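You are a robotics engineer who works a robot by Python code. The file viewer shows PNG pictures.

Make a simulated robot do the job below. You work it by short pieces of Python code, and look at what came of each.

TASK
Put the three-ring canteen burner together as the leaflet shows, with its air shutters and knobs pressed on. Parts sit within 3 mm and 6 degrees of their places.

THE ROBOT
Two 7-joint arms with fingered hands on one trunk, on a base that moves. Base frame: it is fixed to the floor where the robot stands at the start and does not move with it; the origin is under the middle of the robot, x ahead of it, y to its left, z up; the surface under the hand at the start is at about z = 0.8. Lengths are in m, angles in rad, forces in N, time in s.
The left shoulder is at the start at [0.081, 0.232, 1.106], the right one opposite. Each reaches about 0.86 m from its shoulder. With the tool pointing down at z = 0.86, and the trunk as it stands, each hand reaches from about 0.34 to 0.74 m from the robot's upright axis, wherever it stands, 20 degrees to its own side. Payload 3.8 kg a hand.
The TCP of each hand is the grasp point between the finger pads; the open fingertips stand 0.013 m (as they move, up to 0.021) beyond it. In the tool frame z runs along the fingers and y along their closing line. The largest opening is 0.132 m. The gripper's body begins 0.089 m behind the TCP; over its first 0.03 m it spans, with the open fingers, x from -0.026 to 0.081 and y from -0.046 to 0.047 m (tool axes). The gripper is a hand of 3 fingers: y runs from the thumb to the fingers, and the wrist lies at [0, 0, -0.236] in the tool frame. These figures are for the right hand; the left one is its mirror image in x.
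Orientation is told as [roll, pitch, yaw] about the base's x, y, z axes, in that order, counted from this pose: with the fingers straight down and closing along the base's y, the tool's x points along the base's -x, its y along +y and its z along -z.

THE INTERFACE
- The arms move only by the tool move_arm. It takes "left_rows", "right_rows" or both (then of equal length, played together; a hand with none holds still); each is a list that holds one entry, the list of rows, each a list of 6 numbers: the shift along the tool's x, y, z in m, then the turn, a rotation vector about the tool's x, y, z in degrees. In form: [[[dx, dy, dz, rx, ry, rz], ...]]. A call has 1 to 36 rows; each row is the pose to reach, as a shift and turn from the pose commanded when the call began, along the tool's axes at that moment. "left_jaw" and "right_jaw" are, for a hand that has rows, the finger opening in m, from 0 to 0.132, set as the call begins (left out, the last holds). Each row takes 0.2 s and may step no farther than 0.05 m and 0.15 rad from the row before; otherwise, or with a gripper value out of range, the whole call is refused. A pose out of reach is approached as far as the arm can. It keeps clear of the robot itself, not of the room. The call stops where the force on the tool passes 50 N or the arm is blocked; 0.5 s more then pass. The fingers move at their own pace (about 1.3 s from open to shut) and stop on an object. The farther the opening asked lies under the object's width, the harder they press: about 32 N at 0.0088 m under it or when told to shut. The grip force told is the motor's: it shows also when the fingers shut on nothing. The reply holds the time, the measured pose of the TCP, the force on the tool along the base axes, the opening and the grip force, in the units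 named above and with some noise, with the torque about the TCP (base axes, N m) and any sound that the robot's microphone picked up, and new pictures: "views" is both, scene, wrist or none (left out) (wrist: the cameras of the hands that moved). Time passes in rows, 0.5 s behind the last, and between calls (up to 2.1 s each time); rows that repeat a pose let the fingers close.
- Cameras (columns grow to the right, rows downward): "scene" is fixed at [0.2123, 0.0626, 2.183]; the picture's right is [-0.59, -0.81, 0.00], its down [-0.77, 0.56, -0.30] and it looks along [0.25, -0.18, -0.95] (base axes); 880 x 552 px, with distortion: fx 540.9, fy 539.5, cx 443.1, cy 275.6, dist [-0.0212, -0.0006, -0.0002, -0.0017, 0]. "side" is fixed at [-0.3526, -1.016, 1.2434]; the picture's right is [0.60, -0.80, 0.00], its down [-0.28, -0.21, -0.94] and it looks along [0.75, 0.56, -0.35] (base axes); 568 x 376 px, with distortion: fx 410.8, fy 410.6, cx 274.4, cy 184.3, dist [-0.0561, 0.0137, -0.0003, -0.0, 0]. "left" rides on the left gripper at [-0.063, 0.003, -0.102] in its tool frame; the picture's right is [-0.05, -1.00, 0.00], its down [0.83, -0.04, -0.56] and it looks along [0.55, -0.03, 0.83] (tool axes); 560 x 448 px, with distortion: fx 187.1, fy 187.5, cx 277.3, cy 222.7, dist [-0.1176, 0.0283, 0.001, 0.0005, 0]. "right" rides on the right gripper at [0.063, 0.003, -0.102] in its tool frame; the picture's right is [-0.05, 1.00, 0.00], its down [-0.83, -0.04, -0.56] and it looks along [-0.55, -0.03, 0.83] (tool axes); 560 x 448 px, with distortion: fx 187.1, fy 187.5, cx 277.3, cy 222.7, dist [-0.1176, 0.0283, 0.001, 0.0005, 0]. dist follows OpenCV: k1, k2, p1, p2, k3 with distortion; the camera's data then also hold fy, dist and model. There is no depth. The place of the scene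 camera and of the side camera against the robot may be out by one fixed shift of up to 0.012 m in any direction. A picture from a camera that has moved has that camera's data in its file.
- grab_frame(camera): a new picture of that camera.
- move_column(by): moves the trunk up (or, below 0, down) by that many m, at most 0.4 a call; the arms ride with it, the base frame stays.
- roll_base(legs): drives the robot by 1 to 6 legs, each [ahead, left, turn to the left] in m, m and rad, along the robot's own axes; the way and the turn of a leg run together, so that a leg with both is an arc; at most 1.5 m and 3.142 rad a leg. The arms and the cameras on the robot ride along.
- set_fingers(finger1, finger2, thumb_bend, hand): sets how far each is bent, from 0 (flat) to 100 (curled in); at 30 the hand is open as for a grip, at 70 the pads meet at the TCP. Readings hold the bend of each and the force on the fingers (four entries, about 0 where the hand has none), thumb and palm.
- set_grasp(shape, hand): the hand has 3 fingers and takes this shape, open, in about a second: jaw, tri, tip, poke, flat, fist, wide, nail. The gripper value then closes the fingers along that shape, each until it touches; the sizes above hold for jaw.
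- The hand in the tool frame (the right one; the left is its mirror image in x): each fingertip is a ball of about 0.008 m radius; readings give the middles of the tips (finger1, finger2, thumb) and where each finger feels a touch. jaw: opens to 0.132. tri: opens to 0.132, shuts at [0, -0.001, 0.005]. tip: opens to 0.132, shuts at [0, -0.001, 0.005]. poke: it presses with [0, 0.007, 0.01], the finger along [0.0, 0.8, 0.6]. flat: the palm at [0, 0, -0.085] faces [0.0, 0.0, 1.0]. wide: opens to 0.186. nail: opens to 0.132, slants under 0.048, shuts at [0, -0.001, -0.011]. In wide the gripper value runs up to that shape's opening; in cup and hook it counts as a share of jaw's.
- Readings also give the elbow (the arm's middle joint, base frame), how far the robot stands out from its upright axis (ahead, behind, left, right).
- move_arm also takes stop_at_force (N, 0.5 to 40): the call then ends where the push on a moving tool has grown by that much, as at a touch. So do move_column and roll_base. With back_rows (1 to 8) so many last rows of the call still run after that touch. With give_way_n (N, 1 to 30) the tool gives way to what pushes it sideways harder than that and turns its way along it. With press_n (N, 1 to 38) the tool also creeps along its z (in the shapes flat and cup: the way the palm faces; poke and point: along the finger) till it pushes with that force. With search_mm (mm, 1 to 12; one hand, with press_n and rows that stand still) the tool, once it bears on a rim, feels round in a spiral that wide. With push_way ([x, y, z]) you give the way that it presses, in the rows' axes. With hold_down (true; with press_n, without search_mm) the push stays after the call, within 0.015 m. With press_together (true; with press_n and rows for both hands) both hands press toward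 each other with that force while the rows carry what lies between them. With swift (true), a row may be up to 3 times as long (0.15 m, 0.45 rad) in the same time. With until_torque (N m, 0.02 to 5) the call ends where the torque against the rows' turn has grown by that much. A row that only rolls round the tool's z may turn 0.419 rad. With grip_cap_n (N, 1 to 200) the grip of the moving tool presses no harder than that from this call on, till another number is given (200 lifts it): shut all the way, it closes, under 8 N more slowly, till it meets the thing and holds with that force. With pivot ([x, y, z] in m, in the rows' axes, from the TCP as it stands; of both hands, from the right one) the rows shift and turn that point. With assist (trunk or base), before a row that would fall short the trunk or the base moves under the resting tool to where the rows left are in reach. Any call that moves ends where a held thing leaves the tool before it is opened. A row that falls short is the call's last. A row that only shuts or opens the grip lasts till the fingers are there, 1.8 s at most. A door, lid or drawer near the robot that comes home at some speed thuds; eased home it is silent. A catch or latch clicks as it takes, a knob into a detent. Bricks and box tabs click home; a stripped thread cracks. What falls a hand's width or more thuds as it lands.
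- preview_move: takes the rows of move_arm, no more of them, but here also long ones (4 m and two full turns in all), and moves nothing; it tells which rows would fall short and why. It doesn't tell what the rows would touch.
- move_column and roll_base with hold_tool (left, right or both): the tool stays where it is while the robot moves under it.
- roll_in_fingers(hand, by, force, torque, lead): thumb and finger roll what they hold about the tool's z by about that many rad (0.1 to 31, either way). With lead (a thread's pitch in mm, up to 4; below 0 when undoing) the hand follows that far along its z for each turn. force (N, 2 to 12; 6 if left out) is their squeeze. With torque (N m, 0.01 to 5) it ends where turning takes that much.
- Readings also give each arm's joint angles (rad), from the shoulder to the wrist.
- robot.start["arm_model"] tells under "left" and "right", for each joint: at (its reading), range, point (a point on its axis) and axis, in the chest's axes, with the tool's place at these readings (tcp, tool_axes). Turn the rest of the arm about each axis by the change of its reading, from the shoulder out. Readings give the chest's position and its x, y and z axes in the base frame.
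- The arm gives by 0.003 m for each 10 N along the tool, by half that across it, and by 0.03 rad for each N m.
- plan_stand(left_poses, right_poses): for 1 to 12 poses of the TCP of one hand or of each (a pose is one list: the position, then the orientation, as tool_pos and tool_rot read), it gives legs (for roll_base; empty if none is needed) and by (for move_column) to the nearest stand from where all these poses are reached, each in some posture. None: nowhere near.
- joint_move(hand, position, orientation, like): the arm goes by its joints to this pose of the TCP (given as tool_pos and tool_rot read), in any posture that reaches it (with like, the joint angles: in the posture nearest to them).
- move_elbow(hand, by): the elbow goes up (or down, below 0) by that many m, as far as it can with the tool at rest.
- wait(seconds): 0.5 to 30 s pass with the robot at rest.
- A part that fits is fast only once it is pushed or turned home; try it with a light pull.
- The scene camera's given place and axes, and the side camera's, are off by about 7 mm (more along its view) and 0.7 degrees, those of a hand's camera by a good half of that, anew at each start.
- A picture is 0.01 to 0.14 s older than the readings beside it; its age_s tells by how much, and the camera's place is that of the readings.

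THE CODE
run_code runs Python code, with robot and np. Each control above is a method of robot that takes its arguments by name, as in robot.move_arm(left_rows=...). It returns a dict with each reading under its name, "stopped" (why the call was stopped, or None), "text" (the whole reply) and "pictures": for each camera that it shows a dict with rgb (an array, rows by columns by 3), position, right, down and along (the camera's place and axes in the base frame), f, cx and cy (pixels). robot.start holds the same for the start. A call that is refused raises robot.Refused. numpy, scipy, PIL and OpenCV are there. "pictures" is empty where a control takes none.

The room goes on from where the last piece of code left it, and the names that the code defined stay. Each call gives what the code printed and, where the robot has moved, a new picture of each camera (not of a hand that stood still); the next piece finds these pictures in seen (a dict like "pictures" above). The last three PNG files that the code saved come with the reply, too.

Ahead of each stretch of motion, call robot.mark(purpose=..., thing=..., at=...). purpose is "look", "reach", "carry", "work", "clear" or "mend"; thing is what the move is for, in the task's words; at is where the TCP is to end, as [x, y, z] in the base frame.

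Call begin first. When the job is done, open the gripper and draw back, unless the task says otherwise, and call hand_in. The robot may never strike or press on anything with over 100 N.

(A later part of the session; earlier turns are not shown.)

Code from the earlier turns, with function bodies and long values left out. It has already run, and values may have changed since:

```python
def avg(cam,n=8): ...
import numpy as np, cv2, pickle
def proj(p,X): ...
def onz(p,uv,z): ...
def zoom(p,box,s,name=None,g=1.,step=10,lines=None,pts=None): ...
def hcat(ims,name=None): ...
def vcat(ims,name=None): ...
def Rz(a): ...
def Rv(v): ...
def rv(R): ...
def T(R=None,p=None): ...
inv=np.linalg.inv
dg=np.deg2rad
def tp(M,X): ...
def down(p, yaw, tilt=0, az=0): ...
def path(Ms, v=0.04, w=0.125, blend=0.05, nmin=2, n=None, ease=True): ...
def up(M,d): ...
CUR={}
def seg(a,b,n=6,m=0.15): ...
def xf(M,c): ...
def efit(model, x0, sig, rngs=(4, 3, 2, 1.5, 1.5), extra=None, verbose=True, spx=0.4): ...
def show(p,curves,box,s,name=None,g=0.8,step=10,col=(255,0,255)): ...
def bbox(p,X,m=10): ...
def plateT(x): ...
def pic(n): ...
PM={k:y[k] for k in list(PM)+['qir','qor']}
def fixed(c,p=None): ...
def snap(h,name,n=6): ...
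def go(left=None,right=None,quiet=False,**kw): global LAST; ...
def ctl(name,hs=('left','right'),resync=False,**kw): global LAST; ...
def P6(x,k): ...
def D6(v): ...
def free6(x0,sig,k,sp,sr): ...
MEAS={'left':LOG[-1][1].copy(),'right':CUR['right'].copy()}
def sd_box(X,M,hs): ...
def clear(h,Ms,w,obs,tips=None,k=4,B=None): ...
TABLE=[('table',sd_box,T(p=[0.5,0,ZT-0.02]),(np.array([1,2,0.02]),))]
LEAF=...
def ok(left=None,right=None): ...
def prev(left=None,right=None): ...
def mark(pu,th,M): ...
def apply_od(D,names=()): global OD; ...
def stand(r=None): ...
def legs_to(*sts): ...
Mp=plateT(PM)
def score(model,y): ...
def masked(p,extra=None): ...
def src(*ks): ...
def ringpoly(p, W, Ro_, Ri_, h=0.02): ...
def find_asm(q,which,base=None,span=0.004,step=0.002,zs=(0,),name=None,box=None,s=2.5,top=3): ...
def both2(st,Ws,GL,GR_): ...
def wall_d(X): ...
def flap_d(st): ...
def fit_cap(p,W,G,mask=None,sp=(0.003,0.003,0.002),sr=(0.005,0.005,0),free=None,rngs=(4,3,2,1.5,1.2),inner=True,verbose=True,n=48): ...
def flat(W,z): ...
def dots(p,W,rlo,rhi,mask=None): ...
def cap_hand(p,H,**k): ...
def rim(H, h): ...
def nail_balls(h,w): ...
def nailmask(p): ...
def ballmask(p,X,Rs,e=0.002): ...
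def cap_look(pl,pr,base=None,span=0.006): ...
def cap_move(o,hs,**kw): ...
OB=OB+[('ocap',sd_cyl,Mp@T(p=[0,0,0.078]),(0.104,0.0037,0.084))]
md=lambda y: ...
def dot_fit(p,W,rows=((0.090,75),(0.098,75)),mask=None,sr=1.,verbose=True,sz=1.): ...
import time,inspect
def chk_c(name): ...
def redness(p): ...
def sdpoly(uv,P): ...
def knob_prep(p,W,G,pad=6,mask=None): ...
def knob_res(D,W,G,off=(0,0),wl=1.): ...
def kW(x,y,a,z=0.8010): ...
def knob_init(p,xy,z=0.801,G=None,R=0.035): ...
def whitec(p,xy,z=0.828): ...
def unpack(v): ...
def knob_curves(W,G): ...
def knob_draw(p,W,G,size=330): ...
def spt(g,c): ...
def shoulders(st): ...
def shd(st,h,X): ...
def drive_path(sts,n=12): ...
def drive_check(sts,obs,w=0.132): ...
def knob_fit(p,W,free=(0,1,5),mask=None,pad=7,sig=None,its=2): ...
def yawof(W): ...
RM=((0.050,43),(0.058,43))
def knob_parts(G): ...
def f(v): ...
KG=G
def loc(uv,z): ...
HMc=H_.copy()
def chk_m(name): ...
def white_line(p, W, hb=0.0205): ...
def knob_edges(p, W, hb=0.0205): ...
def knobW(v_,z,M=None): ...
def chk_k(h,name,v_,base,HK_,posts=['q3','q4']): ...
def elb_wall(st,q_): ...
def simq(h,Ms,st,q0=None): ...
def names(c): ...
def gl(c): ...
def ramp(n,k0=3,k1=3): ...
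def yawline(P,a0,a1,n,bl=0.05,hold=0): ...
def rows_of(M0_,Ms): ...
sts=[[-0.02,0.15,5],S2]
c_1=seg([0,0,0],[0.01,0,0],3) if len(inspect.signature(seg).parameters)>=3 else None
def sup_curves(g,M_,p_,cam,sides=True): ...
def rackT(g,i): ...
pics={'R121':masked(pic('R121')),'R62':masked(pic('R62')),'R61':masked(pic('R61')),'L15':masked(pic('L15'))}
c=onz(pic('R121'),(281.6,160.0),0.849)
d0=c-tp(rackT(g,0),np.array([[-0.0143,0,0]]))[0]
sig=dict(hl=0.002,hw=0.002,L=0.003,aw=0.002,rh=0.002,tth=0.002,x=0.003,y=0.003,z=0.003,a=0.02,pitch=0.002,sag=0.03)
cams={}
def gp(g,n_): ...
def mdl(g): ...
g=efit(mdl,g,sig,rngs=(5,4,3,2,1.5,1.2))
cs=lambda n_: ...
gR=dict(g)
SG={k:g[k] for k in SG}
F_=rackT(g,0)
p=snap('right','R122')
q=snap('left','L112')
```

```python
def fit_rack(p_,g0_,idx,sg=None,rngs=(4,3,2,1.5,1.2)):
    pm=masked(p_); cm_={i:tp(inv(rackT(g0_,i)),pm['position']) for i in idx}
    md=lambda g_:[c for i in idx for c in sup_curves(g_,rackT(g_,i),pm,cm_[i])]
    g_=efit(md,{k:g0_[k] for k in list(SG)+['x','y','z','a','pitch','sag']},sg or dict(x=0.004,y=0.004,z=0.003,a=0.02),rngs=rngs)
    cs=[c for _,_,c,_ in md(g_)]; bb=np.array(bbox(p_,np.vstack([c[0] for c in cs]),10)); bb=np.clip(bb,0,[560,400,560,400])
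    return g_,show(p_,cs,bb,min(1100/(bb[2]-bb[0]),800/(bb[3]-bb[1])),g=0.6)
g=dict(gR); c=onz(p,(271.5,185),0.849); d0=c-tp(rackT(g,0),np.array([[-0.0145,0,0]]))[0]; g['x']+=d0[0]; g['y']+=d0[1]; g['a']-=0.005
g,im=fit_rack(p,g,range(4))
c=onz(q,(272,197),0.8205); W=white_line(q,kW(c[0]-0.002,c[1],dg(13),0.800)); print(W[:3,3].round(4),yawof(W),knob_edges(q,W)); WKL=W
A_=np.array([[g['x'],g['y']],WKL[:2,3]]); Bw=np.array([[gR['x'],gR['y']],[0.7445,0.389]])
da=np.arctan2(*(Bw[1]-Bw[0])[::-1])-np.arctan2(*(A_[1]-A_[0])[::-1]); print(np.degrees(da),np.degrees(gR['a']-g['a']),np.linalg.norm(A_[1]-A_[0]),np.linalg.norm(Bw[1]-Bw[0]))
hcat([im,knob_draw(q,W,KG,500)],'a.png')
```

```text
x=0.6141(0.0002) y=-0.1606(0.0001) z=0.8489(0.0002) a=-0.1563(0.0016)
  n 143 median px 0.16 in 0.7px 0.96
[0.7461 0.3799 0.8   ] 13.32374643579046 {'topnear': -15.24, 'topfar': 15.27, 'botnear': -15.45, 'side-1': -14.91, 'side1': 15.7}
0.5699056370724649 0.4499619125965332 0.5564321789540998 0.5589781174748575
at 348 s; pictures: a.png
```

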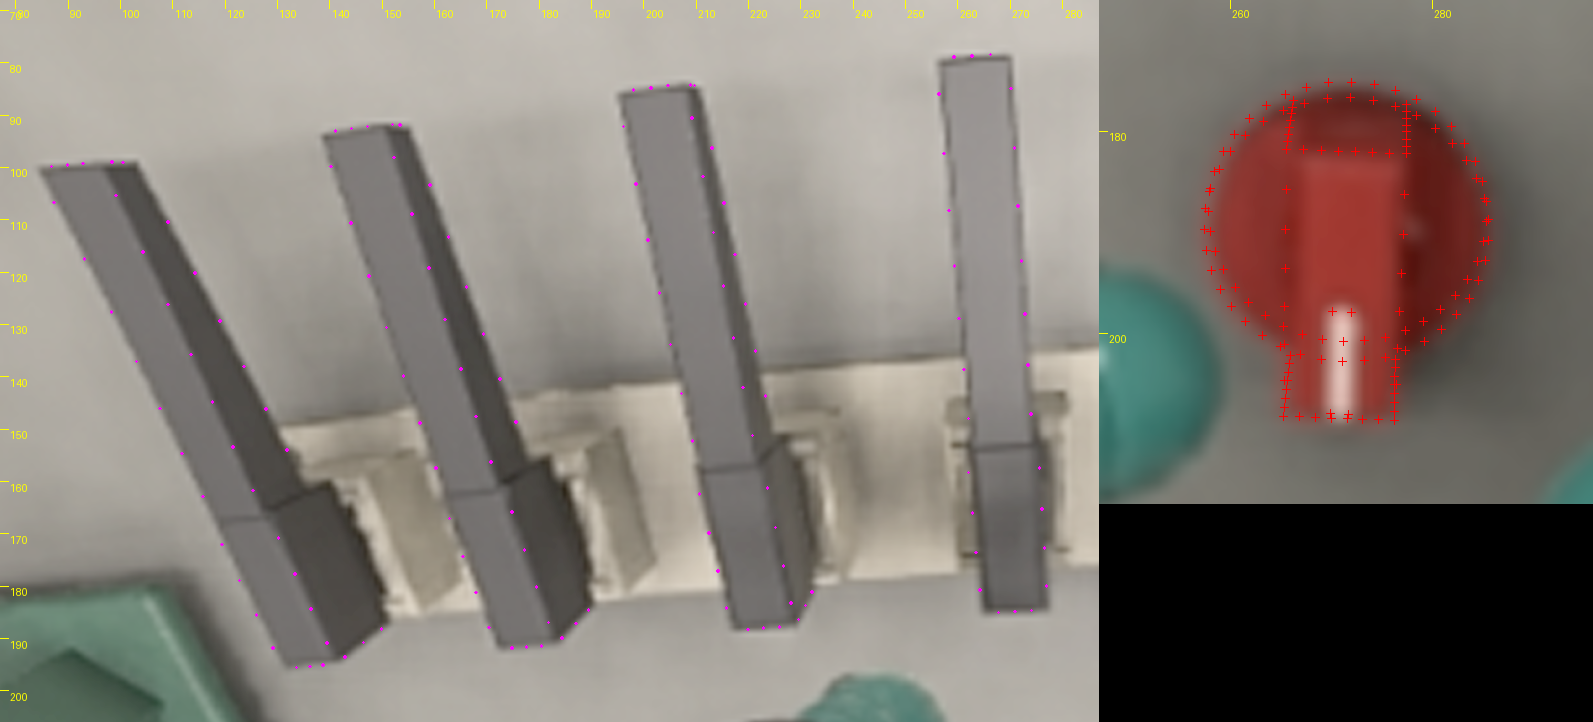

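```python
da=dg(0.5); R_=Rz(da); t=np.r_[Bw.mean(0),0]-R_@np.r_[A_.mean(0),0]; Dk=T(R_,t)
apply_od(Dk,('R122','L112')); WKL=Dk@WKL; W_=Dk@rackT(g,0); g.update(x=W_[0,3],y=W_[1,3],a=g['a']+da); print(stand(),WKL[:3,3].round(4),W_[:3,3].round(4),flap_d(stand()))
GL=down([WKL[0,3],WKL[1,3],0.8205],yawof(WKL)+180)
GR=down(tp(W_,np.array([[0,-0.0002,-0.0005]]))[0],np.degrees(g['a'])+180)
ll=path([CUR['left'],up(GL,0.035),GL],n=8); rr=path([CUR['right'],up(GR,0.028),GR],n=8)
print(clear('left',ll,0.024,LEAF+TABLE)); ok(ll,rr)
mark('reach','red knob and black pan support',GR)
r=go(left=ll,right=rr,left_jaw=0.026,stop_at_force=3)
p=snap('right','R123'); q=snap('left','L113')
g,im=fit_rack(p,g,range(4)); print('support in tool',((inv(p['tool'])@rackT(g,0))[:3,3]*1e3).round(2),yawof(inv(p['tool'])@rackT(g,0)))
zb=q['tool'][2,3]-(MEAS['left'][2,3]-0.800)
W=white_line(q,kW(WKL[0,3],WKL[1,3],dg(yawof(WKL)),zb)); H_=inv(q['tool'])@W; print('knob in tool',(H_[:3,3]*1e3).round(2),yawof(H_),knob_edges(q,W))
hcat([im,zoom(q,(215,165,335,255),6,g=0.8)],'a.png')
```

```text
OD [-27.16   5.45   0.     0.     0.     0.45]
[ 0.056   0.2148 -4.0184] [0.7445 0.3877 0.8   ] [ 0.6173 -0.154   0.8489] 0.024
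[('table', 5.1), ('leaf', 34.6)]
every row is in reach
t=352.1 stopped: None
  left pos [0.7758, 0.3761, 0.821] rot [-0.004, -0.002, -2.915] F [-0.8, -0.6, 0.7] M [-0.02, 0.01, 0.03] w 0.0254 g 0.2
     q [1.785, 0.707, -1.414, 0.735, -1.482, 1.419, 2.285] elbow [0.5024, 0.4882, 1.0994] ff [0.0, 0.0, 0.0, 0.0, 0.0, 0.0]
  right pos [0.6416, -0.1656, 0.8493] rot [-0.003, 0.002, 2.982] F [-0.4, 0.4, 0.1] M [0.02, 0.02, 0.02] w 0.0205 g 0.0
     q [1.765, 1.22, -1.491, 1.379, -1.421, 1.344, -0.96] elbow [0.3663, -0.2664, 1.1444] ff [0.0, 0.1, 0.0, 0.1, 0.1, 0.0]
  > left joints allow a turn about the tool's z of: [5.236, -0.698]
  > right joints allow a turn about the tool's z of: [4.014, -1.92]
     meas [0.7442 0.3878 0.8209] minus goal [-0.34  0.14  0.37  0.18  0.11 -0.37] 
     meas [ 0.6162 -0.1544  0.8494] minus goal [-1.09 -0.21  1.    0.18 -0.14 -0.2 ] 
x=0.6173(0.0001) y=-0.1543(0.0001) z=0.8482(0.0001) a=-0.1448(0.0013)
  n 131 median px 0.21 in 0.7px 0.95
support in tool [0.12 0.05 0.18] -0.15854236161960725
knob in tool [ 0.16 -0.21 20.87] 0.8091042487902025 {'topnear': -15.59, 'topfar': 16.43, 'botnear': -15.91, 'side-1': -15.46, 'side1': 15.42}
at 352 s; pictures: scene, right, left, side, a.png
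```

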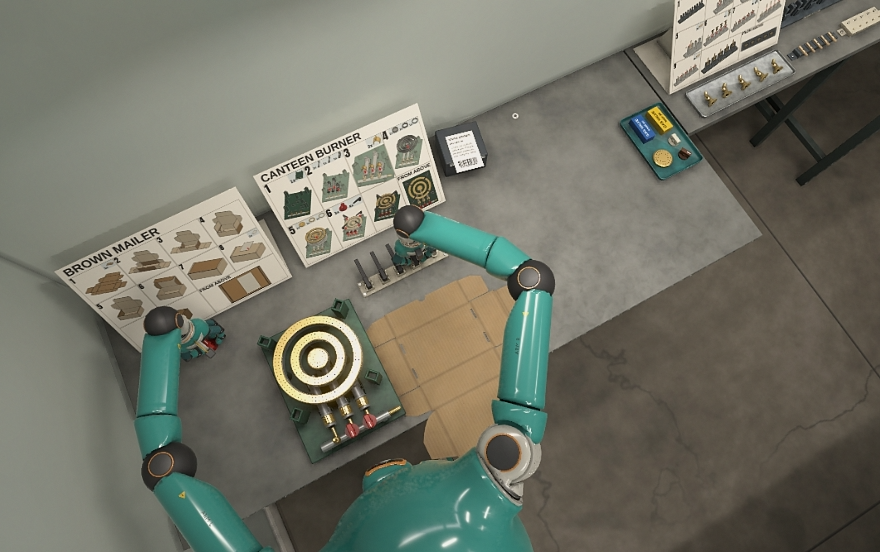

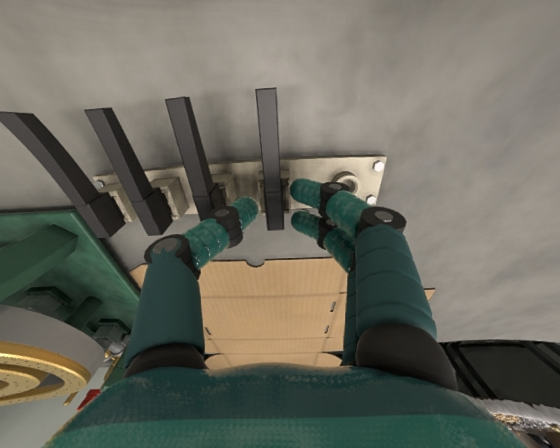

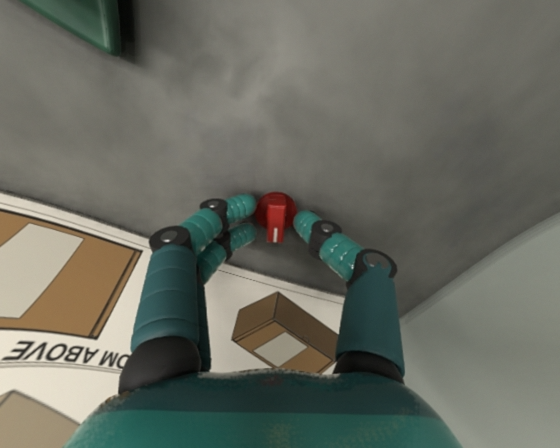

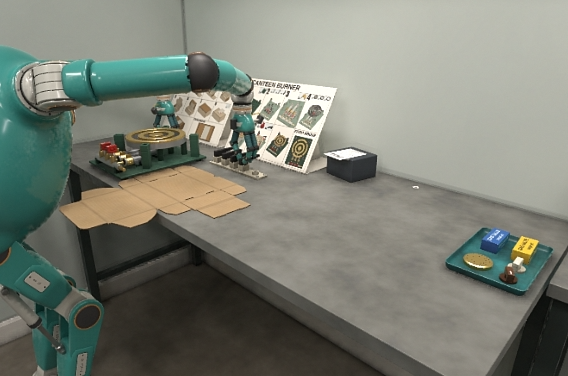

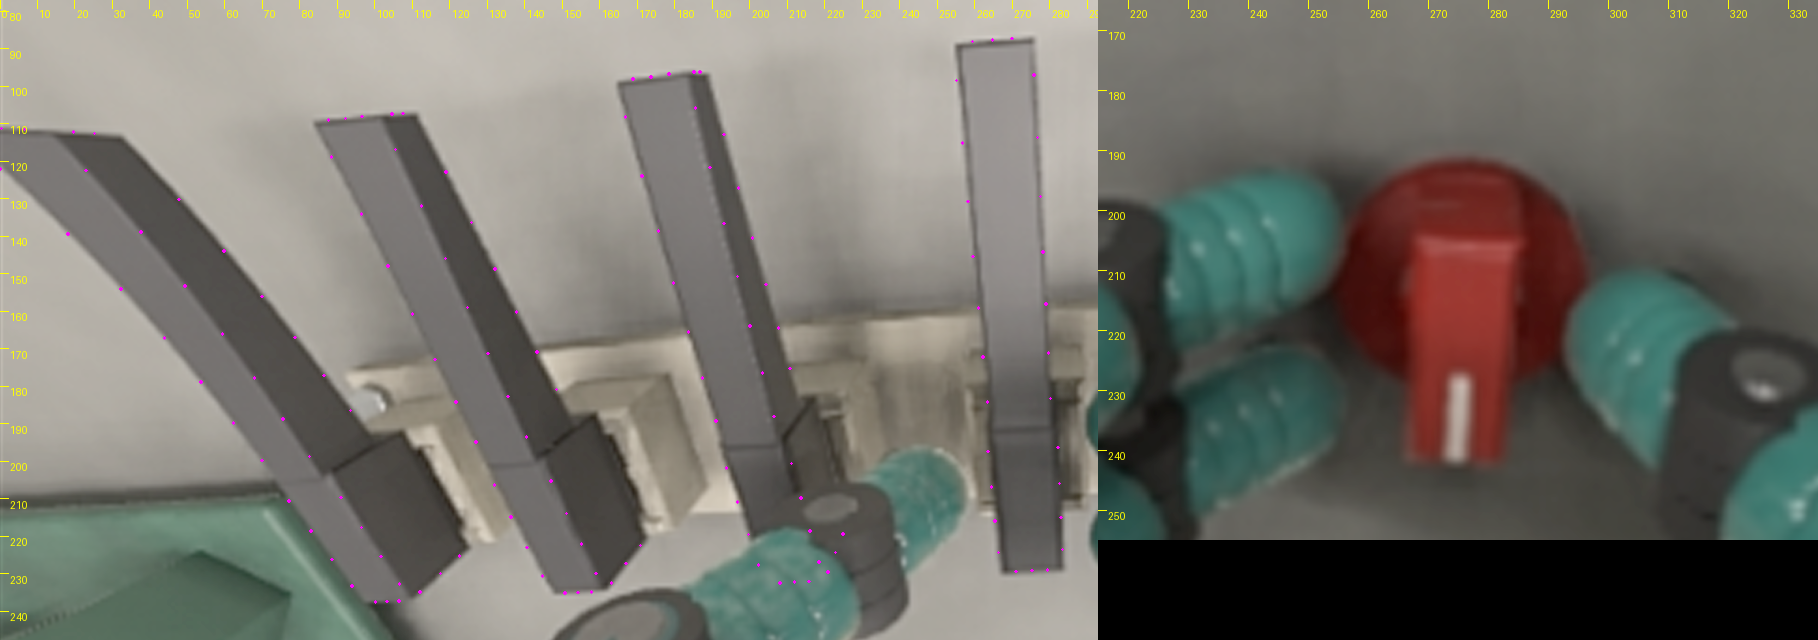

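```python
r=go(left=[up(CUR['left'],-0.0004)]*3,right=[up(CUR['right'],-0.0006)]*3,left_jaw=0.0,right_jaw=0.0,grip_cap_n=18)
print(r['right_fingertips'],r.get('right_touch'),r['left_fingertips'],r.get('left_touch'))
p=snap('right','R124'); q=snap('left','L114')
def fit_sup(p_,W,sp=(0.002,0.002,0.002),sr=(0.01,0.03,0.03),rngs=(3,2,1.5,1.2),verbose=False,pm=None):
    pm=pm or masked(p_); cam=tp(inv(W),p_['position']); x0={}; sg={}; free6(x0,sg,'k',sp,sr)
    md=lambda y_:sup_curves(SG,W@D6(P6(y_,'k')),pm,cam)
    y_=efit(md,x0,sg,rngs=rngs,verbose=verbose); cs=[c for _,_,c,_ in md(y_)]; bb=np.array(bbox(p_,np.vstack([c[0] for c in cs]),25)); bb=np.clip(bb,0,[560,400,560,400])
    return W@D6(P6(y_,'k')),show(p_,cs,bb,min(800/(bb[2]-bb[0]),800/(bb[3]-bb[1])),g=0.6)
def hs(H_): return (H_[:3,3]*1e3).round(2),np.degrees(rv(np.diag([1,-1,-1.])@H_[:3,:3])).round(2)
Ws,im=fit_sup(p,rackT(g,0),verbose=True); HS=inv(p['tool'])@Ws; print('support in tool',hs(HS))
zb=q['tool'][2,3]-(MEAS['left'][2,3]-0.800)
W=white_line(q,kW(W[0,3],W[1,3],dg(yawof(W)),zb)); HKL=inv(q['tool'])@W; print('knob in tool',hs(HKL),knob_edges(q,W))
hcat([im,zoom(q,(215,165,335,255),6,g=0.8)],'a.png')
```

```text
t=353.7 stopped: None
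  left pos [0.775, 0.3762, 0.8204] rot [-0.004, -0.002, -2.915] F [-0.3, 0.3, 0.1] M [0.01, 0.02, -0.02] w 0.0083 g 18.0
     q [1.784, 0.709, -1.414, 0.737, -1.482, 1.419, 2.285] elbow [0.5024, 0.4882, 1.0994] ff [8.1, 8.1, 0.0, 0.0, 16.8, 0.1]
  right pos [0.6416, -0.1659, 0.8478] rot [-0.003, 0.0, 2.982] F [0.0, -0.2, -0.3] M [-0.01, -0.02, -0.02] w 0.0079 g 17.9
     q [1.761, 1.22, -1.491, 1.377, -1.422, 1.34, -0.96] elbow [0.368, -0.2675, 1.1445] ff [9.3, 8.0, 0.0, 0.1, 16.9, 0.0]
  > left joints allow a turn about the tool's z of: [5.236, -0.698]
  > right joints allow a turn about the tool's z of: [4.014, -1.92]
     meas [0.7445 0.3877 0.8199] minus goal [-0.06 -0.01 -0.22  0.22  0.15 -0.39] 
     meas [ 0.6155 -0.1554  0.8478] minus goal [-1.73 -1.21 -0.05  0.13 -0.06 -0.26] 
[[0.0119, 0.0112, 0.0053], [-0.0117, 0.0124, 0.005], [-0.0005, -0.0118, 0.0034]] [[0.0112, 0.0059, 0.0055], [-0.0122, 0.0064, 0.0059], [-0.0003, -0.0055, 0.0031]] [[-0.0122, 0.0137, 0.0053], [0.0119, 0.0126, 0.0046], [0.0002, -0.0113, 0.0038]] [[-0.0111, 0.0069, 0.0049], [0.012, 0.0061, 0.0048], [0.0, -0.0045, 0.005]]
k0=0.0002(0.0002) k1=-0.0005(0.0003) k2=0.0017(0.0005) k3=-0.0000(0.0100) k4=0.0038(0.0293) k5=0.0146(0.0077)
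  n 16 median px 0.08 in 0.7px 0.94
support in tool (array([ 0.28,  0.6 , -2.11]), array([-0.  ,  0.1 ,  0.99]))
knob in tool (array([ 0.2 ,  1.89, 19.88]), array([ 0.  ,  0.  , -1.66])) {'topnear': -15.56, 'topfar': 14.37, 'botnear': -15.94, 'side-1': -16.15, 'side1': 17.42}
at 354 s; pictures: scene, right, left, side, a.png
```

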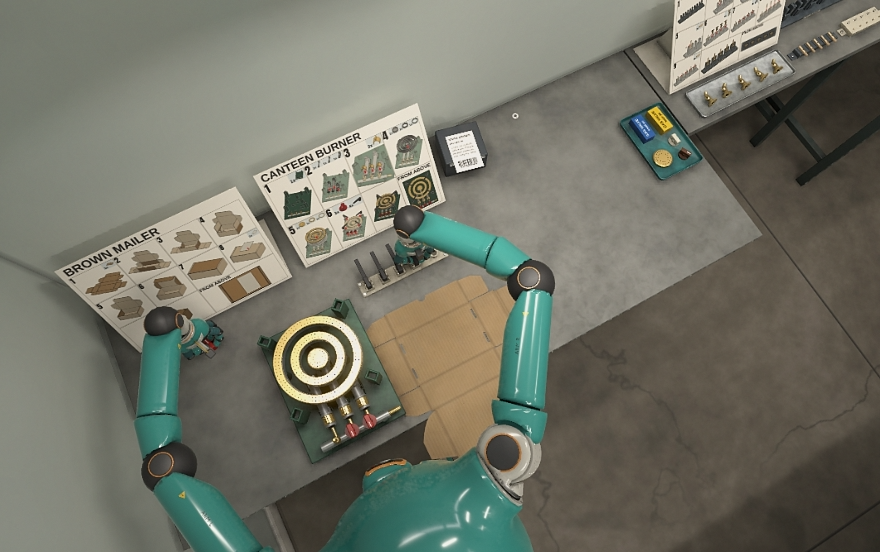

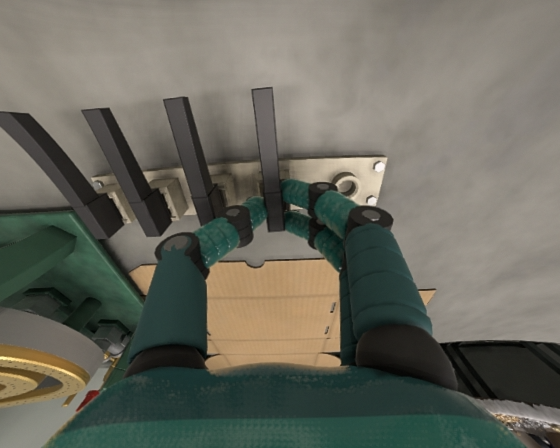

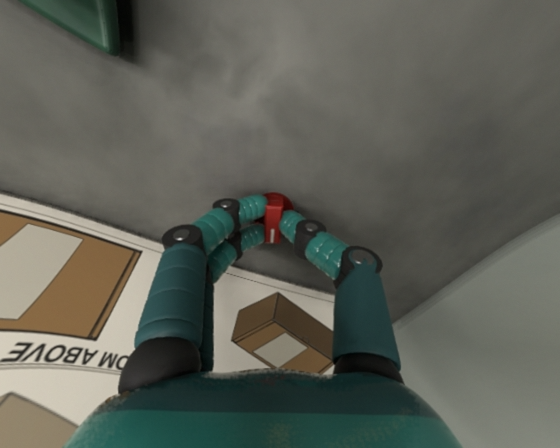

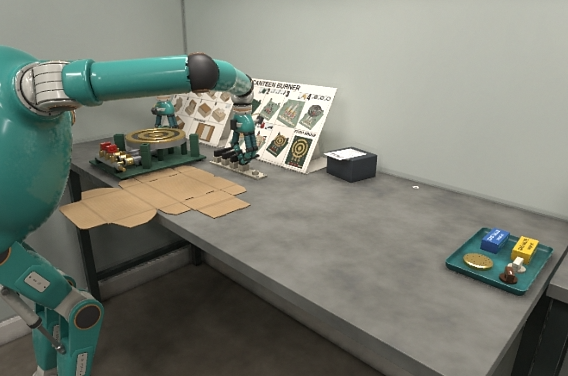

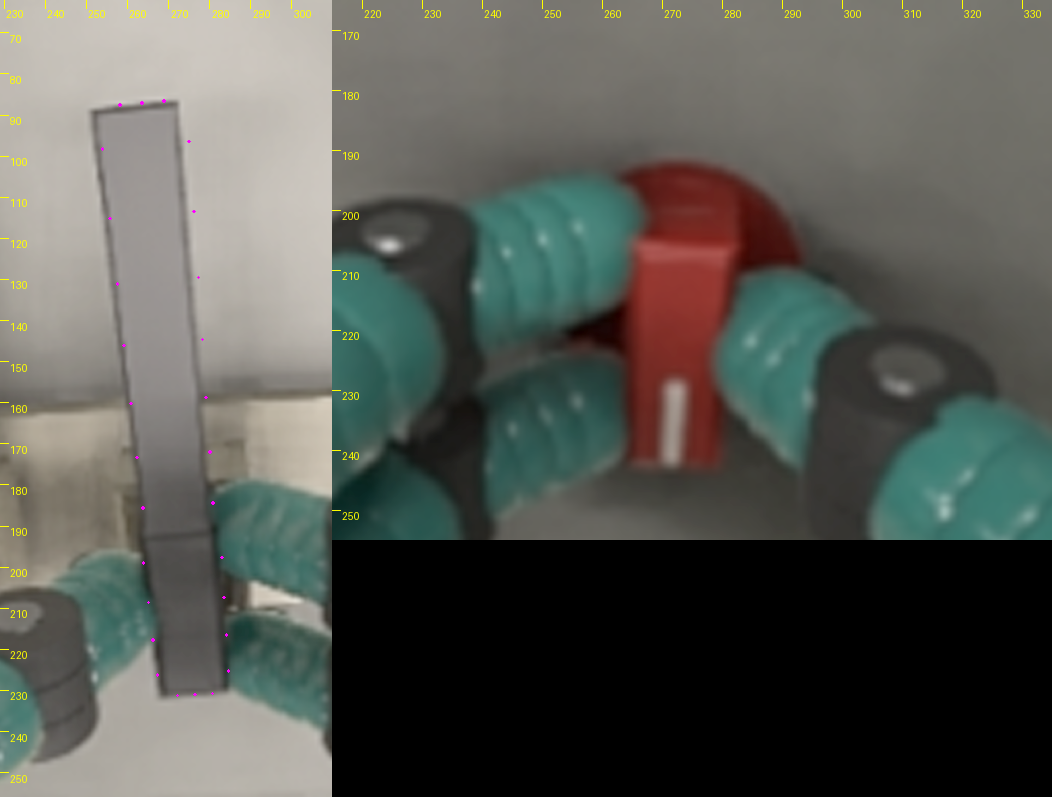

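```python
def fit_sup(p_,W,sp=(0.002,0.002,0.002),sr=(0.005,0.01,0.03),rngs=(3,2,1.5,1.2),pm=None,starts=(-2,-1,0,1,2)):
    pm=pm or masked(p_); cam=tp(inv(W),p_['position']); best=None
    for a in starts:
        W1=W@T(Rz(dg(a))); x0={}; sg={}; free6(x0,sg,'k',sp,sr)
        md=lambda y_:sup_curves(SG,W1@D6(P6(y_,'k')),pm,cam)
        y_=efit(md,x0,sg,rngs=rngs,verbose=False); sc=score(md,y_)
        if best is None or sc>best[0]: best=(sc,W1@D6(P6(y_,'k')),[c for _,_,c,_ in md(y_)])
    sc,W2,cs=best; bb=np.array(bbox(p_,np.vstack([c[0] for c in cs]),25)); bb=np.clip(bb,0,[560,400,560,400]); print('score',round(sc,1))
    return W2,show(p_,cs,bb,min(800/(bb[2]-bb[0]),800/(bb[3]-bb[1])),g=0.6)
Ws,im=fit_sup(p,rackT(g,0)); HS=inv(p['tool'])@Ws; print('support in tool',hs(HS))
g2,_=fit_rack(p,g,[1,2,3]); print('rack socket in tool',hs(inv(p['tool'])@rackT(g2,0)))
W0,im0=fit_sup(pic('R123'),rackT(g,0)); print('before closing',hs(inv(pic('R123')['tool'])@W0),hs(inv(pic('R123')['tool'])@rackT(g,0)))
hcat([im,im0],'a.png')
```

```text
score 17.8
support in tool (array([ 0.25,  0.26, -2.21]), array([ 0.  , -0.15,  1.56]))
x=0.6175(0.0002) y=-0.1539(0.0002) z=0.8488(0.0002) a=-0.1428(0.0019)
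  n 102 median px 0.19 in 0.7px 0.99
rack socket in tool (array([ 0.25, -0.29, -1.01]), array([ 0.  , -0.11,  0.27]))
score 25.9
before closing (array([ 0.1 ,  0.14, -0.33]), array([ 0.  , -0.18,  0.03])) (array([0.12, 0.05, 0.18]), array([ 0.  , -0.11,  0.16]))
at 354 s; pictures: a.png
```

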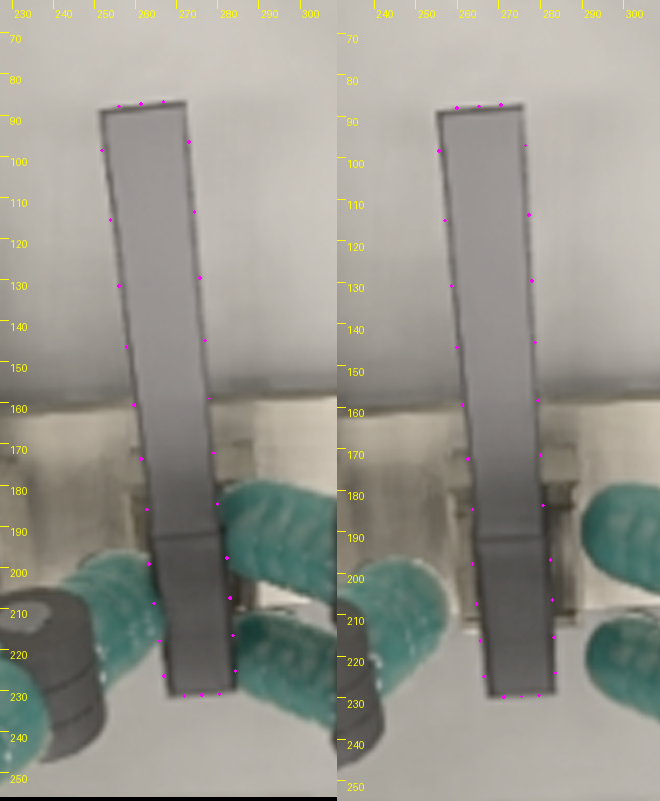

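```python
HS=T(p=[0,0,0.0005])@HS
def postW(k,z=0,M_=None):
    a=dg(dict(q1=-45,q2=45,q3=-135,q4=135)[k]); return (Mp if M_ is None else M_)@T(Rz(a+np.pi),[PM['Rq']*np.cos(a),PM['Rq']*np.sin(a),PM['hq']+z])
def psiof(M_): return np.degrees(np.arctan2(-M_[1,0],-M_[0,0]))
def carry(M0_,P,G,a1,n,hold=0,bl=0.04):
    # rows from M0_ over the points P to G, the yaw turning evenly to a1 (unwrapped), the small tilts blended
    a0=psiof(M0_); a0+=360*np.round((a1[0]-a0)/360); a1_=psiof(G); a1_+=360*np.round((a1[1]-a1_)/360)
    Ms=yawline([M0_[:3,3]]+list(P)+[G[:3,3]],a0,a1_,n,bl,hold); t0=rv((M0_@inv(down(M0_[:3,3],a0)))[:3,:3]); t1=rv((G@inv(down(G[:3,3],a1_)))[:3,:3])
    return [T(Rv(t0+(t1-t0)*k)@M_[:3,:3],M_[:3,3]) for M_,k in zip(Ms,np.r_[ramp(n-hold),np.ones(hold)])]
def steps(M0_,Ms):
    L_=[M0_]+list(Ms); return round(max(np.linalg.norm(a[:3,3]-b[:3,3]) for a,b in zip(L_[:-1],L_[1:])),3),round(max(np.linalg.norm(rv((inv(a)@b)[:3,:3])) for a,b in zip(L_[:-1],L_[1:])),3)
def sup_balls(H_):
    P=[[x_,0,-0.006,0.006] for x_ in np.arange(-0.009,0.066,0.005)]+[[x_,0,z_,0.006] for x_ in(-0.004,0.004) for z_ in(-0.014,-0.022,-0.028,-0.034)]; P=np.array(P); return np.c_[tp(H_,P[:,:3]),P[:,3]]
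def box_ob(nm,M_,c,h): return (nm,sd_box,M_@T(p=c),(np.array(h),))
def sup_ob(nm,W): return [box_ob(nm,W,[0.0265,0,-0.0065],[0.041,0.006,0.0065]),box_ob(nm,W,[0,0,-0.02],[0.0145,0.006,0.02])]
RACK={i:sup_ob('sup%d'%i,rackT(g,i)) for i in range(4)}
KOB=[box_ob('knob',knobW(v_,0.063),[0,0,0.0105],[0.016,0.006,0.0105]) for v_ in(-0.044,0)]
Lc=CUR['left']; Rcur=CUR['right']; n=36
HKL=HKL@T(p=[-0.0003,0,0])
GL=knobW(0.0443,0.074+0.008)@inv(HKL); GR=postW('q1',0.048)@inv(HS)
prl=[up(Lc,z) for z in(0.003,0.012,0.028)]; ll=prl+carry(prl[-1],[[0.735,0.38,0.92],[0.57,0.235,0.972],[0.40,0.235,0.962],GL[:3,3]+[0,0,0.022]],GL,(193,-8),n-3,hold=1)
prr=[up(Rcur,z) for z in(0.002,0.007,0.015,0.025,0.038,0.052)]; rr=prr+carry(prr[-1],[[0.616,-0.145,0.945],[0.61,-0.03,0.972],GR[:3,3]+[0,0,0.02]],GR,(171,306),n-6,hold=2)
print(steps(Lc,ll),steps(Rcur,rr),simq('left',ll,stand()),simq('right',rr,stand()))
print(clear('left',ll,0.01,OB+LEAF+KOB),clear('right',rr[3:],0.01,OB+LEAF+RACK[1]),clear('right',rr[3:],0.01,OB+LEAF+RACK[1]+RACK[2]+RACK[3],B=sup_balls(HS)),min(np.linalg.norm(a[:3,3]-b[:3,3]) for a,b in zip(ll,rr)))
t=prev(ll,rr)
```

```text
(np.float64(0.018), np.float64(0.121)) (np.float64(0.014), np.float64(0.093)) (array([ 1.8771,  0.844 , -1.2033,  2.3977, -1.465 ,  1.5776,  0.3487]), np.float64(0.0), np.float64(0.079)) (array([ 1.967 ,  0.8537, -1.3427,  1.4295, -1.4302,  1.581 , -2.8145]), np.float64(0.1), None)
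[('knob', 17.4), ('stem', 17.7), ('valve', 37.5), ('leaf', 37.7)] [('sup1', 23.1), ('q1', 33.3), ('ocap', 37.6), ('out', 44.2)] [('q1', 8.0), ('ocap', 24.5), ('out', 28.2), ('sup1', 32.8)] 0.26830955188107725
every row is in reach
at 354 s; pictures: scene, side
```

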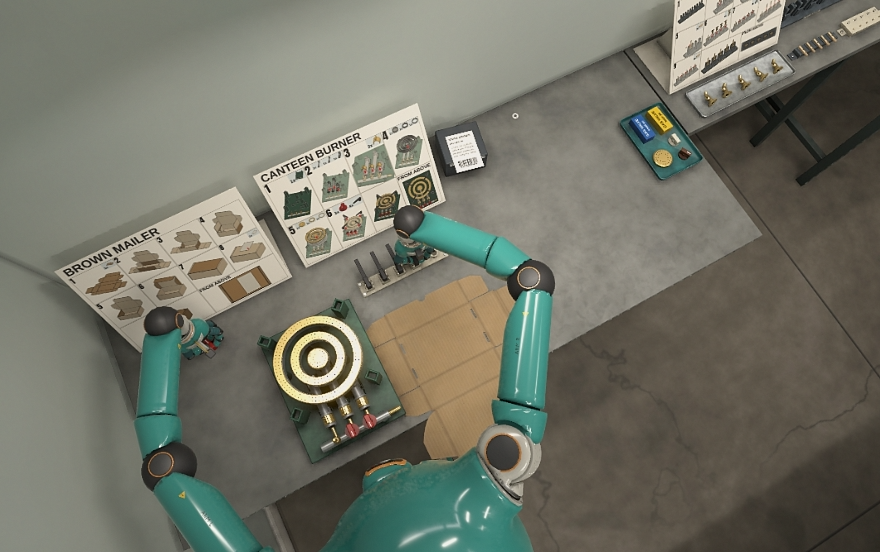

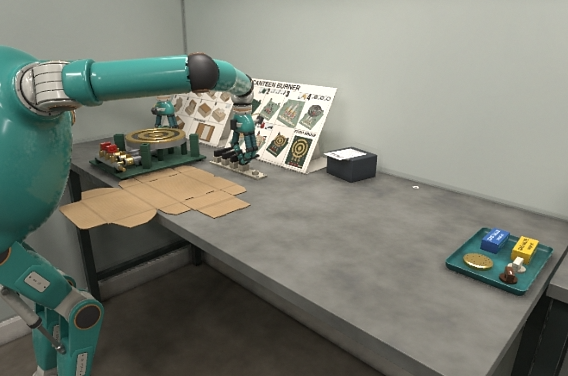

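```python
GR=postW('q1',0.053)@inv(HS)
rr=prr+carry(prr[-1],[[0.616,-0.145,0.948],[0.61,-0.03,0.975],GR[:3,3]+[0,0,0.018]],GR,(171,306),n-6,hold=2)
ok(ll,rr)
mark('carry','red knob and black pan support',GL)
r=go(left=ll,right=rr)
p=snap('right','R125')
q,y,Mq2=chk_k('left','L115',0.044,dict(PM),HKL)
```

```text
every row is in reach
t=361.4 stopped: None
  left pos [0.384, 0.2424, 0.9165] rot [-0.001, 0.003, -0.129] F [0.3, 0.5, -0.9] M [0.03, -0.02, -0.01] w 0.0083 g 17.5
     q [1.878, 0.852, -1.196, 2.398, -1.456, 1.58, 0.344] elbow [0.4921, 0.5187, 1.147] ff [8.3, 8.2, 0.0, 0.0, 17.5, 0.0]
  right pos [0.6391, 0.0583, 0.9502] rot [0.0, -0.001, -0.969] F [-0.4, 0.8, -1.4] M [-0.03, -0.03, 0.03] w 0.0083 g 18.1
     q [1.986, 0.864, -1.34, 1.433, -1.415, 1.592, -2.817] elbow [0.4361, -0.163, 1.1745] ff [9.4, 7.8, 0.0, 0.0, 17.1, 0.1]
  > left joints allow a turn about the tool's z of: [3.316, -2.618]
  > right joints allow a turn about the tool's z of: [5.934, -0.175]
     meas [0.3552 0.2515 0.9175] minus goal [ 1.34  1.55 -0.81  0.01  0.18  0.02] 
     meas [0.6124 0.0695 0.9497] minus goal [-0.32 -1.17  1.02  0.05 -0.01  0.07] 
[(45, [1.04, -0.18, 0.47, 0.13, -0.02, -0.09]), (45, [1.03, -0.2, 0.44, 0.12, -0.01, -0.1]), (35, [1.83, 0.05, 1.51, 0.03, 0.0, 0.43])]
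in hand [ 0.49  1.58 19.88] was [-0.1   1.88 19.88] {'topnear': -15.29, 'topfar': 15.27, 'botnear': -18.56, 'side-1': -16.49, 'side1': 17.9}
knob in plate frame [-188.13   44.2    81.43] apparent [-188.71   43.89   81.43] -178.6
at 361 s; pictures: scene, right, left, side, a.png
```

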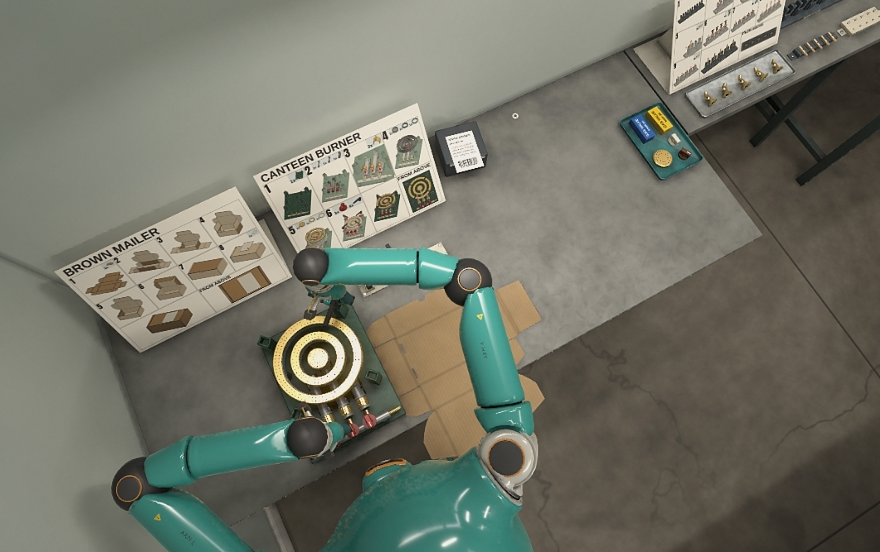

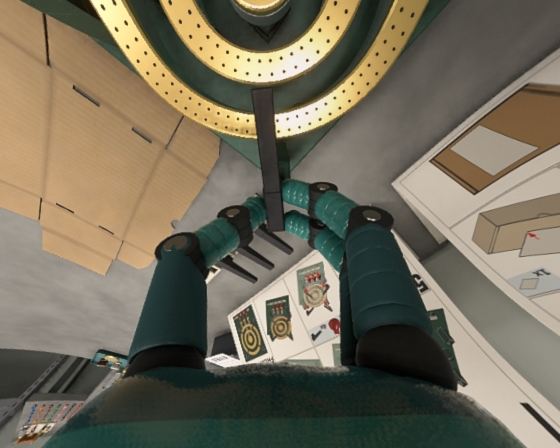

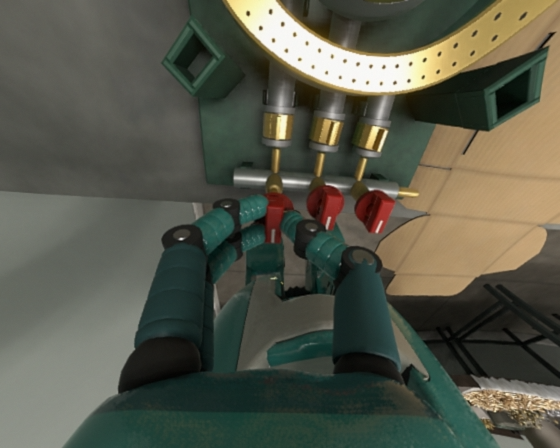

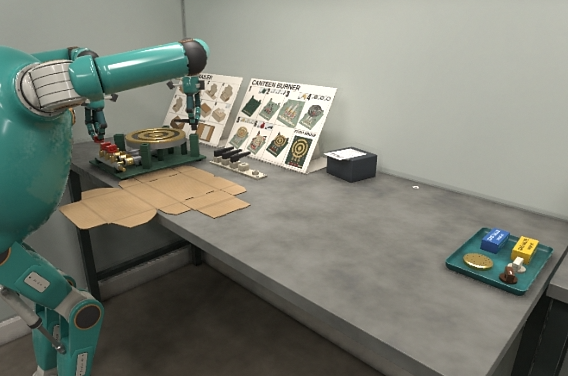

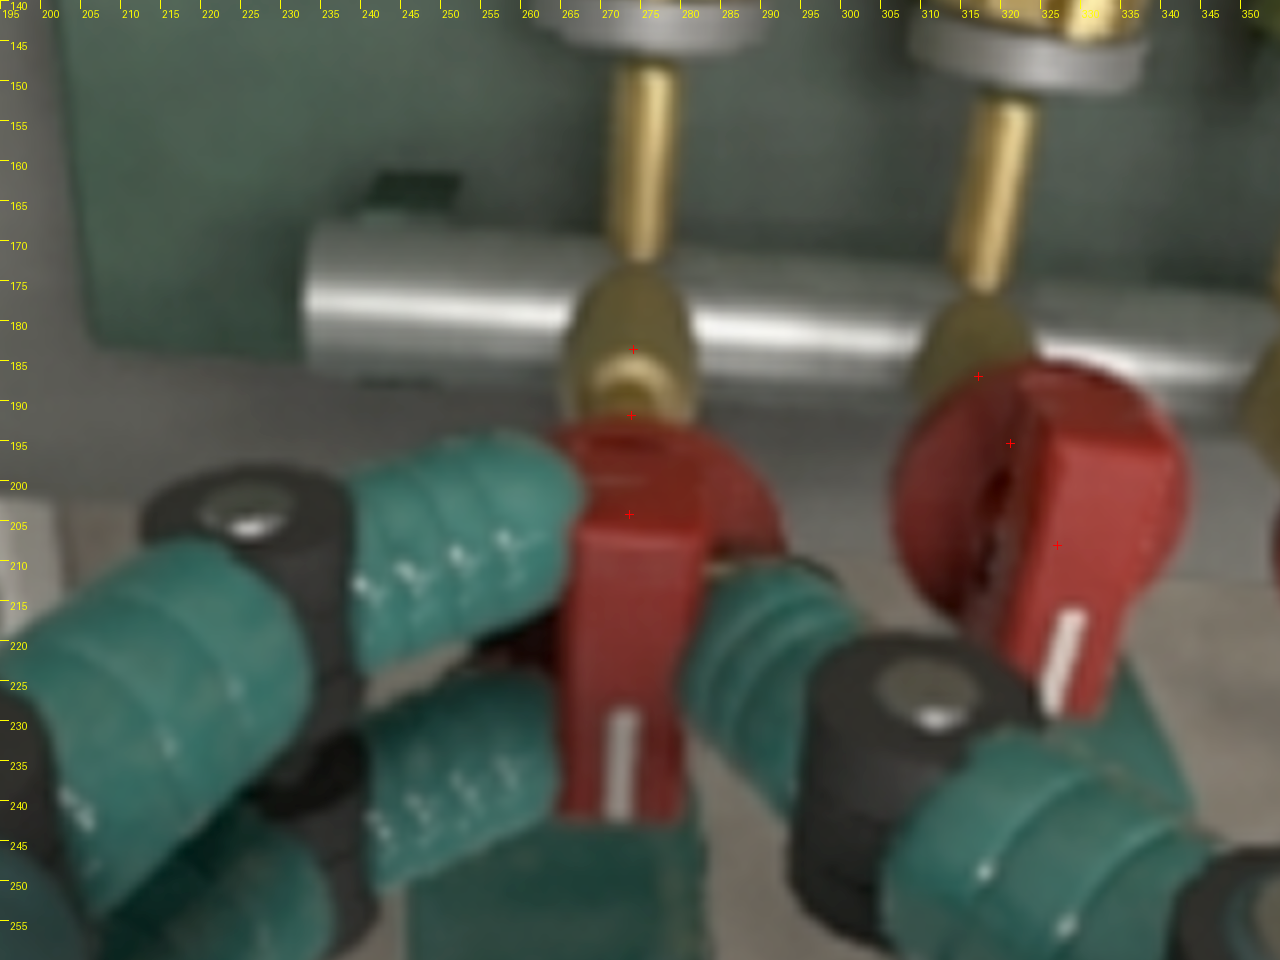

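```python
for v_ in(0,-0.044):
    W=white_line(q,knobW(v_,0.063,Mq2)); print('seated knob',(tp(inv(Mq2),W[:3,3][None])[0]*1e3).round(2),round(yawof(inv(Mq2)@W),1))
Wo=dot_fit(q,Mq2@T(p=[-0.001,0.001,0.081]),sr=0.3,sz=0.3); print('ocap in plate frame',(tp(inv(Mq2),Wo[:3,3][None])[0]*1e3).round(2))
yL=dict(y); MqL=Mq2.copy()
def supmask(p_,W):
    m_=np.zeros(p_['rgb'].shape[:2],np.uint8)
    for x0,x1,z0 in [(x_,x_+0.0105,-0.013) for x_ in np.arange(0.0145,0.066,0.0105)]+[(-0.0155,0.0155,-0.02),(-0.010,0.010,-0.041)]:
        X=tp(W,np.array([[x_,y_,z_] for x_ in(x0,x1) for y_ in(-0.0068,0.0068) for z_ in(0,z0)]))
        cv2.fillConvexPoly(m_,np.int32(np.round(cv2.convexHull(np.float32(proj(p_,X)))[:,0])),1)
    return m_>0
Ws,im=fit_sup(p,p['tool']@HS); print('support in tool',hs(inv(p['tool'])@Ws))
mm=masked(p)['mask']|supmask(p,Ws)
Wo=dot_fit(p,Mp@T(p=[-0.001,0.001,0.0815]),mask=mm,sr=0.3,sz=0.3); Wm=dot_fit(p,Mp@T(p=[0,0,0.0815]),RM,mask=mm,sr=0.3,sz=0.3)
print('ocap',(tp(inv(Mp),Wo[:3,3][None])[0]*1e3).round(2),Wo[:3,2].round(3),'mcap',(tp(inv(Mp),Wm[:3,3][None])[0]*1e3).round(2),Wm[:3,2].round(3))
Pq=postW('q1'); pts=tp(Pq,np.array([[sx*a_,sy*b_,0] for a_,b_ in((0.0142,0.0113),(0.0095,0.0065)) for sx in(-1,1) for sy in(-1,1)]))
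sd=fixed('side',avg('side',8))
hcat([im,zoom(p,(235,135,315,235),8,g=0.5,pts=pts,step=5),zoom(sd,(165,100,225,175),10.5,g=0.6)],'a.png')
```

```text
seated knob [-186.58    0.15   63.  ] -179.9
seated knob [-186.77  -44.33   63.  ] 179.6
dots 36 median px 0.04
ocap in plate frame [-1.14  1.16 81.34]
score 16.2
support in tool (array([ 0.42,  0.27, -2.28]), array([-0.  , -0.11,  1.73]))
dots 59 median px 0.05
dots 31 median px 0.05
ocap [ 0.06  3.91 79.22] [-0.004 -0.002  1.   ] mcap [ 1.06  2.81 79.23] [-0.005  0.001  1.   ]
at 361 s; pictures: a.png
```

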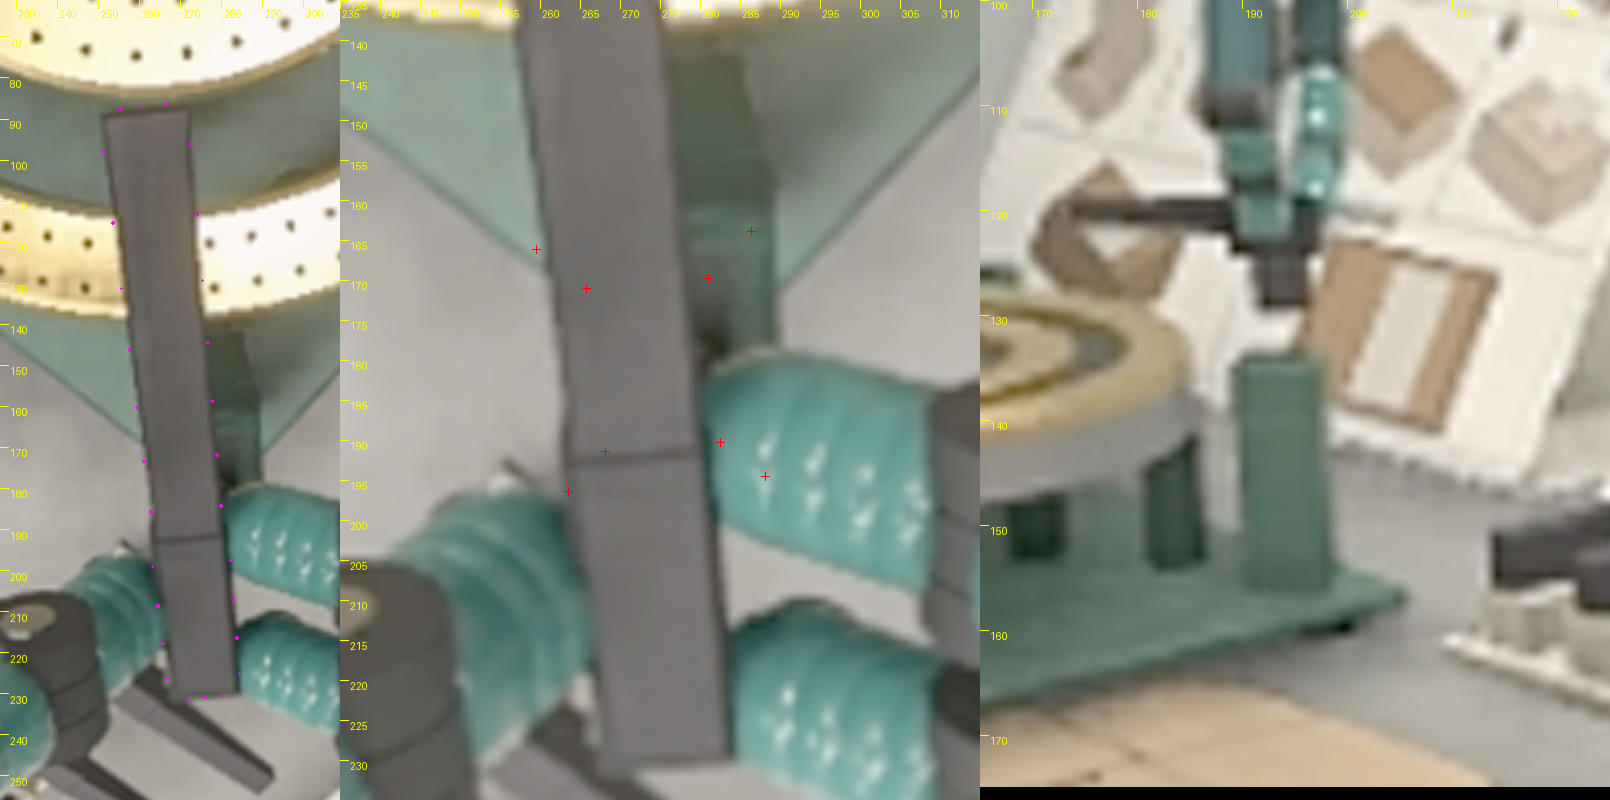

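```python
def cap_phase(p_,W,rows,mask):
    D=dots(p_,W,rows[-1][0]-0.003,rows[-1][0]+0.003,mask); N=rows[-1][1]; z=np.exp(1j*dg(D[:,3])*N).mean(); return np.angle(z)/N,abs(z),len(D)
RO=((0.090,75),(0.098,75))
rel=[]
for n_,posts,zc in(('L107',['q3','q4'],-0.0027),('L108',['q3','q4'],-0.001),('L115',['q3','q4'],0),('R112',['q1','q2'],-0.001),('R110',['q1','q2'],0),('R117',['q3','q4'],0),('R102',['q1','q2','q3'],0),('R109',['q1','q2','q3'],0)):
    p_=pic(n_); pm=masked(p_)
    if n_ in('R109',): pm['mask']=pm['mask']|ringpoly(p_,p_['tool']@HMc,0.064,0.044,0.011)
    b=dict(PM); b['pz']+=zc; b['px']+=0.001
    y_,_=find_asm(pm,posts,base=b,span=0.002); M_=plateT(y_)
    W=dot_fit(p_,M_@T(p=[-0.001,0.001,0.0812]),RO,pm['mask'],sr=0.3,sz=0.3,verbose=False); ph,c_1,k=cap_phase(p_,W,RO,pm['mask'])
    Rr=inv(M_)@W@T(Rz(ph)); print(n_,(Rr[:3,3]*1e3).round(2),round(yawof(Rr)%4.8,2),round(c_1,2),k); rel.append((n_,Rr))
```

```text
[(55, [2.25, -0.3, -2.8, 0.03, 0.04, -0.2]), (54, [2.24, -0.28, -2.8, 0.03, 0.05, -0.2]), (54, [2.25, -0.29, -2.8, 0.04, 0.04, -0.2])]
L107 [-1.11  1.   81.04] 0.35 1.0 24
[(57, [3.09, -0.07, -0.91, 0.07, -0.02, 0.08]), (57, [3.07, -0.06, -0.93, 0.08, -0.0, 0.08]), (57, [3.09, -0.08, -0.91, 0.07, -0.02, 0.08])]
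L108 [-1.11  1.08 80.97] 0.35 1.0 19
[(45, [1.03, -0.18, 0.45, 0.13, -0.01, -0.09]), (41, [0.97, -0.8, -0.21, -0.08, -0.01, -0.05]), (37, [0.25, -0.51, -0.69, 0.0, -0.01, 0.43])]
L115 [-1.14  1.15 81.35] 0.35 1.0 19
[(45, [0.79, 0.28, -1.24, -0.16, 0.02, -0.0]), (45, [0.77, 0.38, -1.19, -0.18, 0.02, -0.04]), (45, [0.75, 0.3, -1.17, -0.16, 0.03, -0.01])]
R112 [-0.96  0.74 81.62] 0.44 1.0 55
[(49, [0.86, 0.55, -0.1, -0.14, -0.03, -0.2]), (49, [0.78, 0.55, -0.01, -0.13, -0.01, -0.18]), (48, [0.85, 0.49, -0.1, -0.13, -0.02, -0.17])]
R110 [-1.1   0.3  81.53] 0.63 1.0 58
[(34, [1.51, -0.08, 0.38, -0.18, -0.12, 0.07]), (27, [1.68, 1.03, -0.91, 0.02, -0.15, -0.06]), (25, [1.79, -0.56, 1.1, -0.15, 0.05, 0.5])]
R117 [-1.25  1.03 81.59] 0.36 1.0 12
[(61, [-0.79, 1.05, -0.88, -0.09, 0.07, -0.11]), (61, [-0.76, 1.03, -0.92, -0.09, 0.06, -0.1]), (61, [-0.77, 1.02, -0.88, -0.09, 0.07, -0.1])]
R102 [-0.91  0.74 81.55] 0.4 0.96 57
[(60, [-0.0, 0.01, -0.47, -0.07, 0.04, 0.02]), (60, [-0.01, 0.0, -0.48, -0.08, 0.03, 0.02]), (60, [0.01, -0.01, -0.5, -0.08, 0.03, 0.02])]
R109 [-0.88  0.78 81.77] 0.4 0.98 45
at 361 s; pictures: none, as the robot has not moved
```

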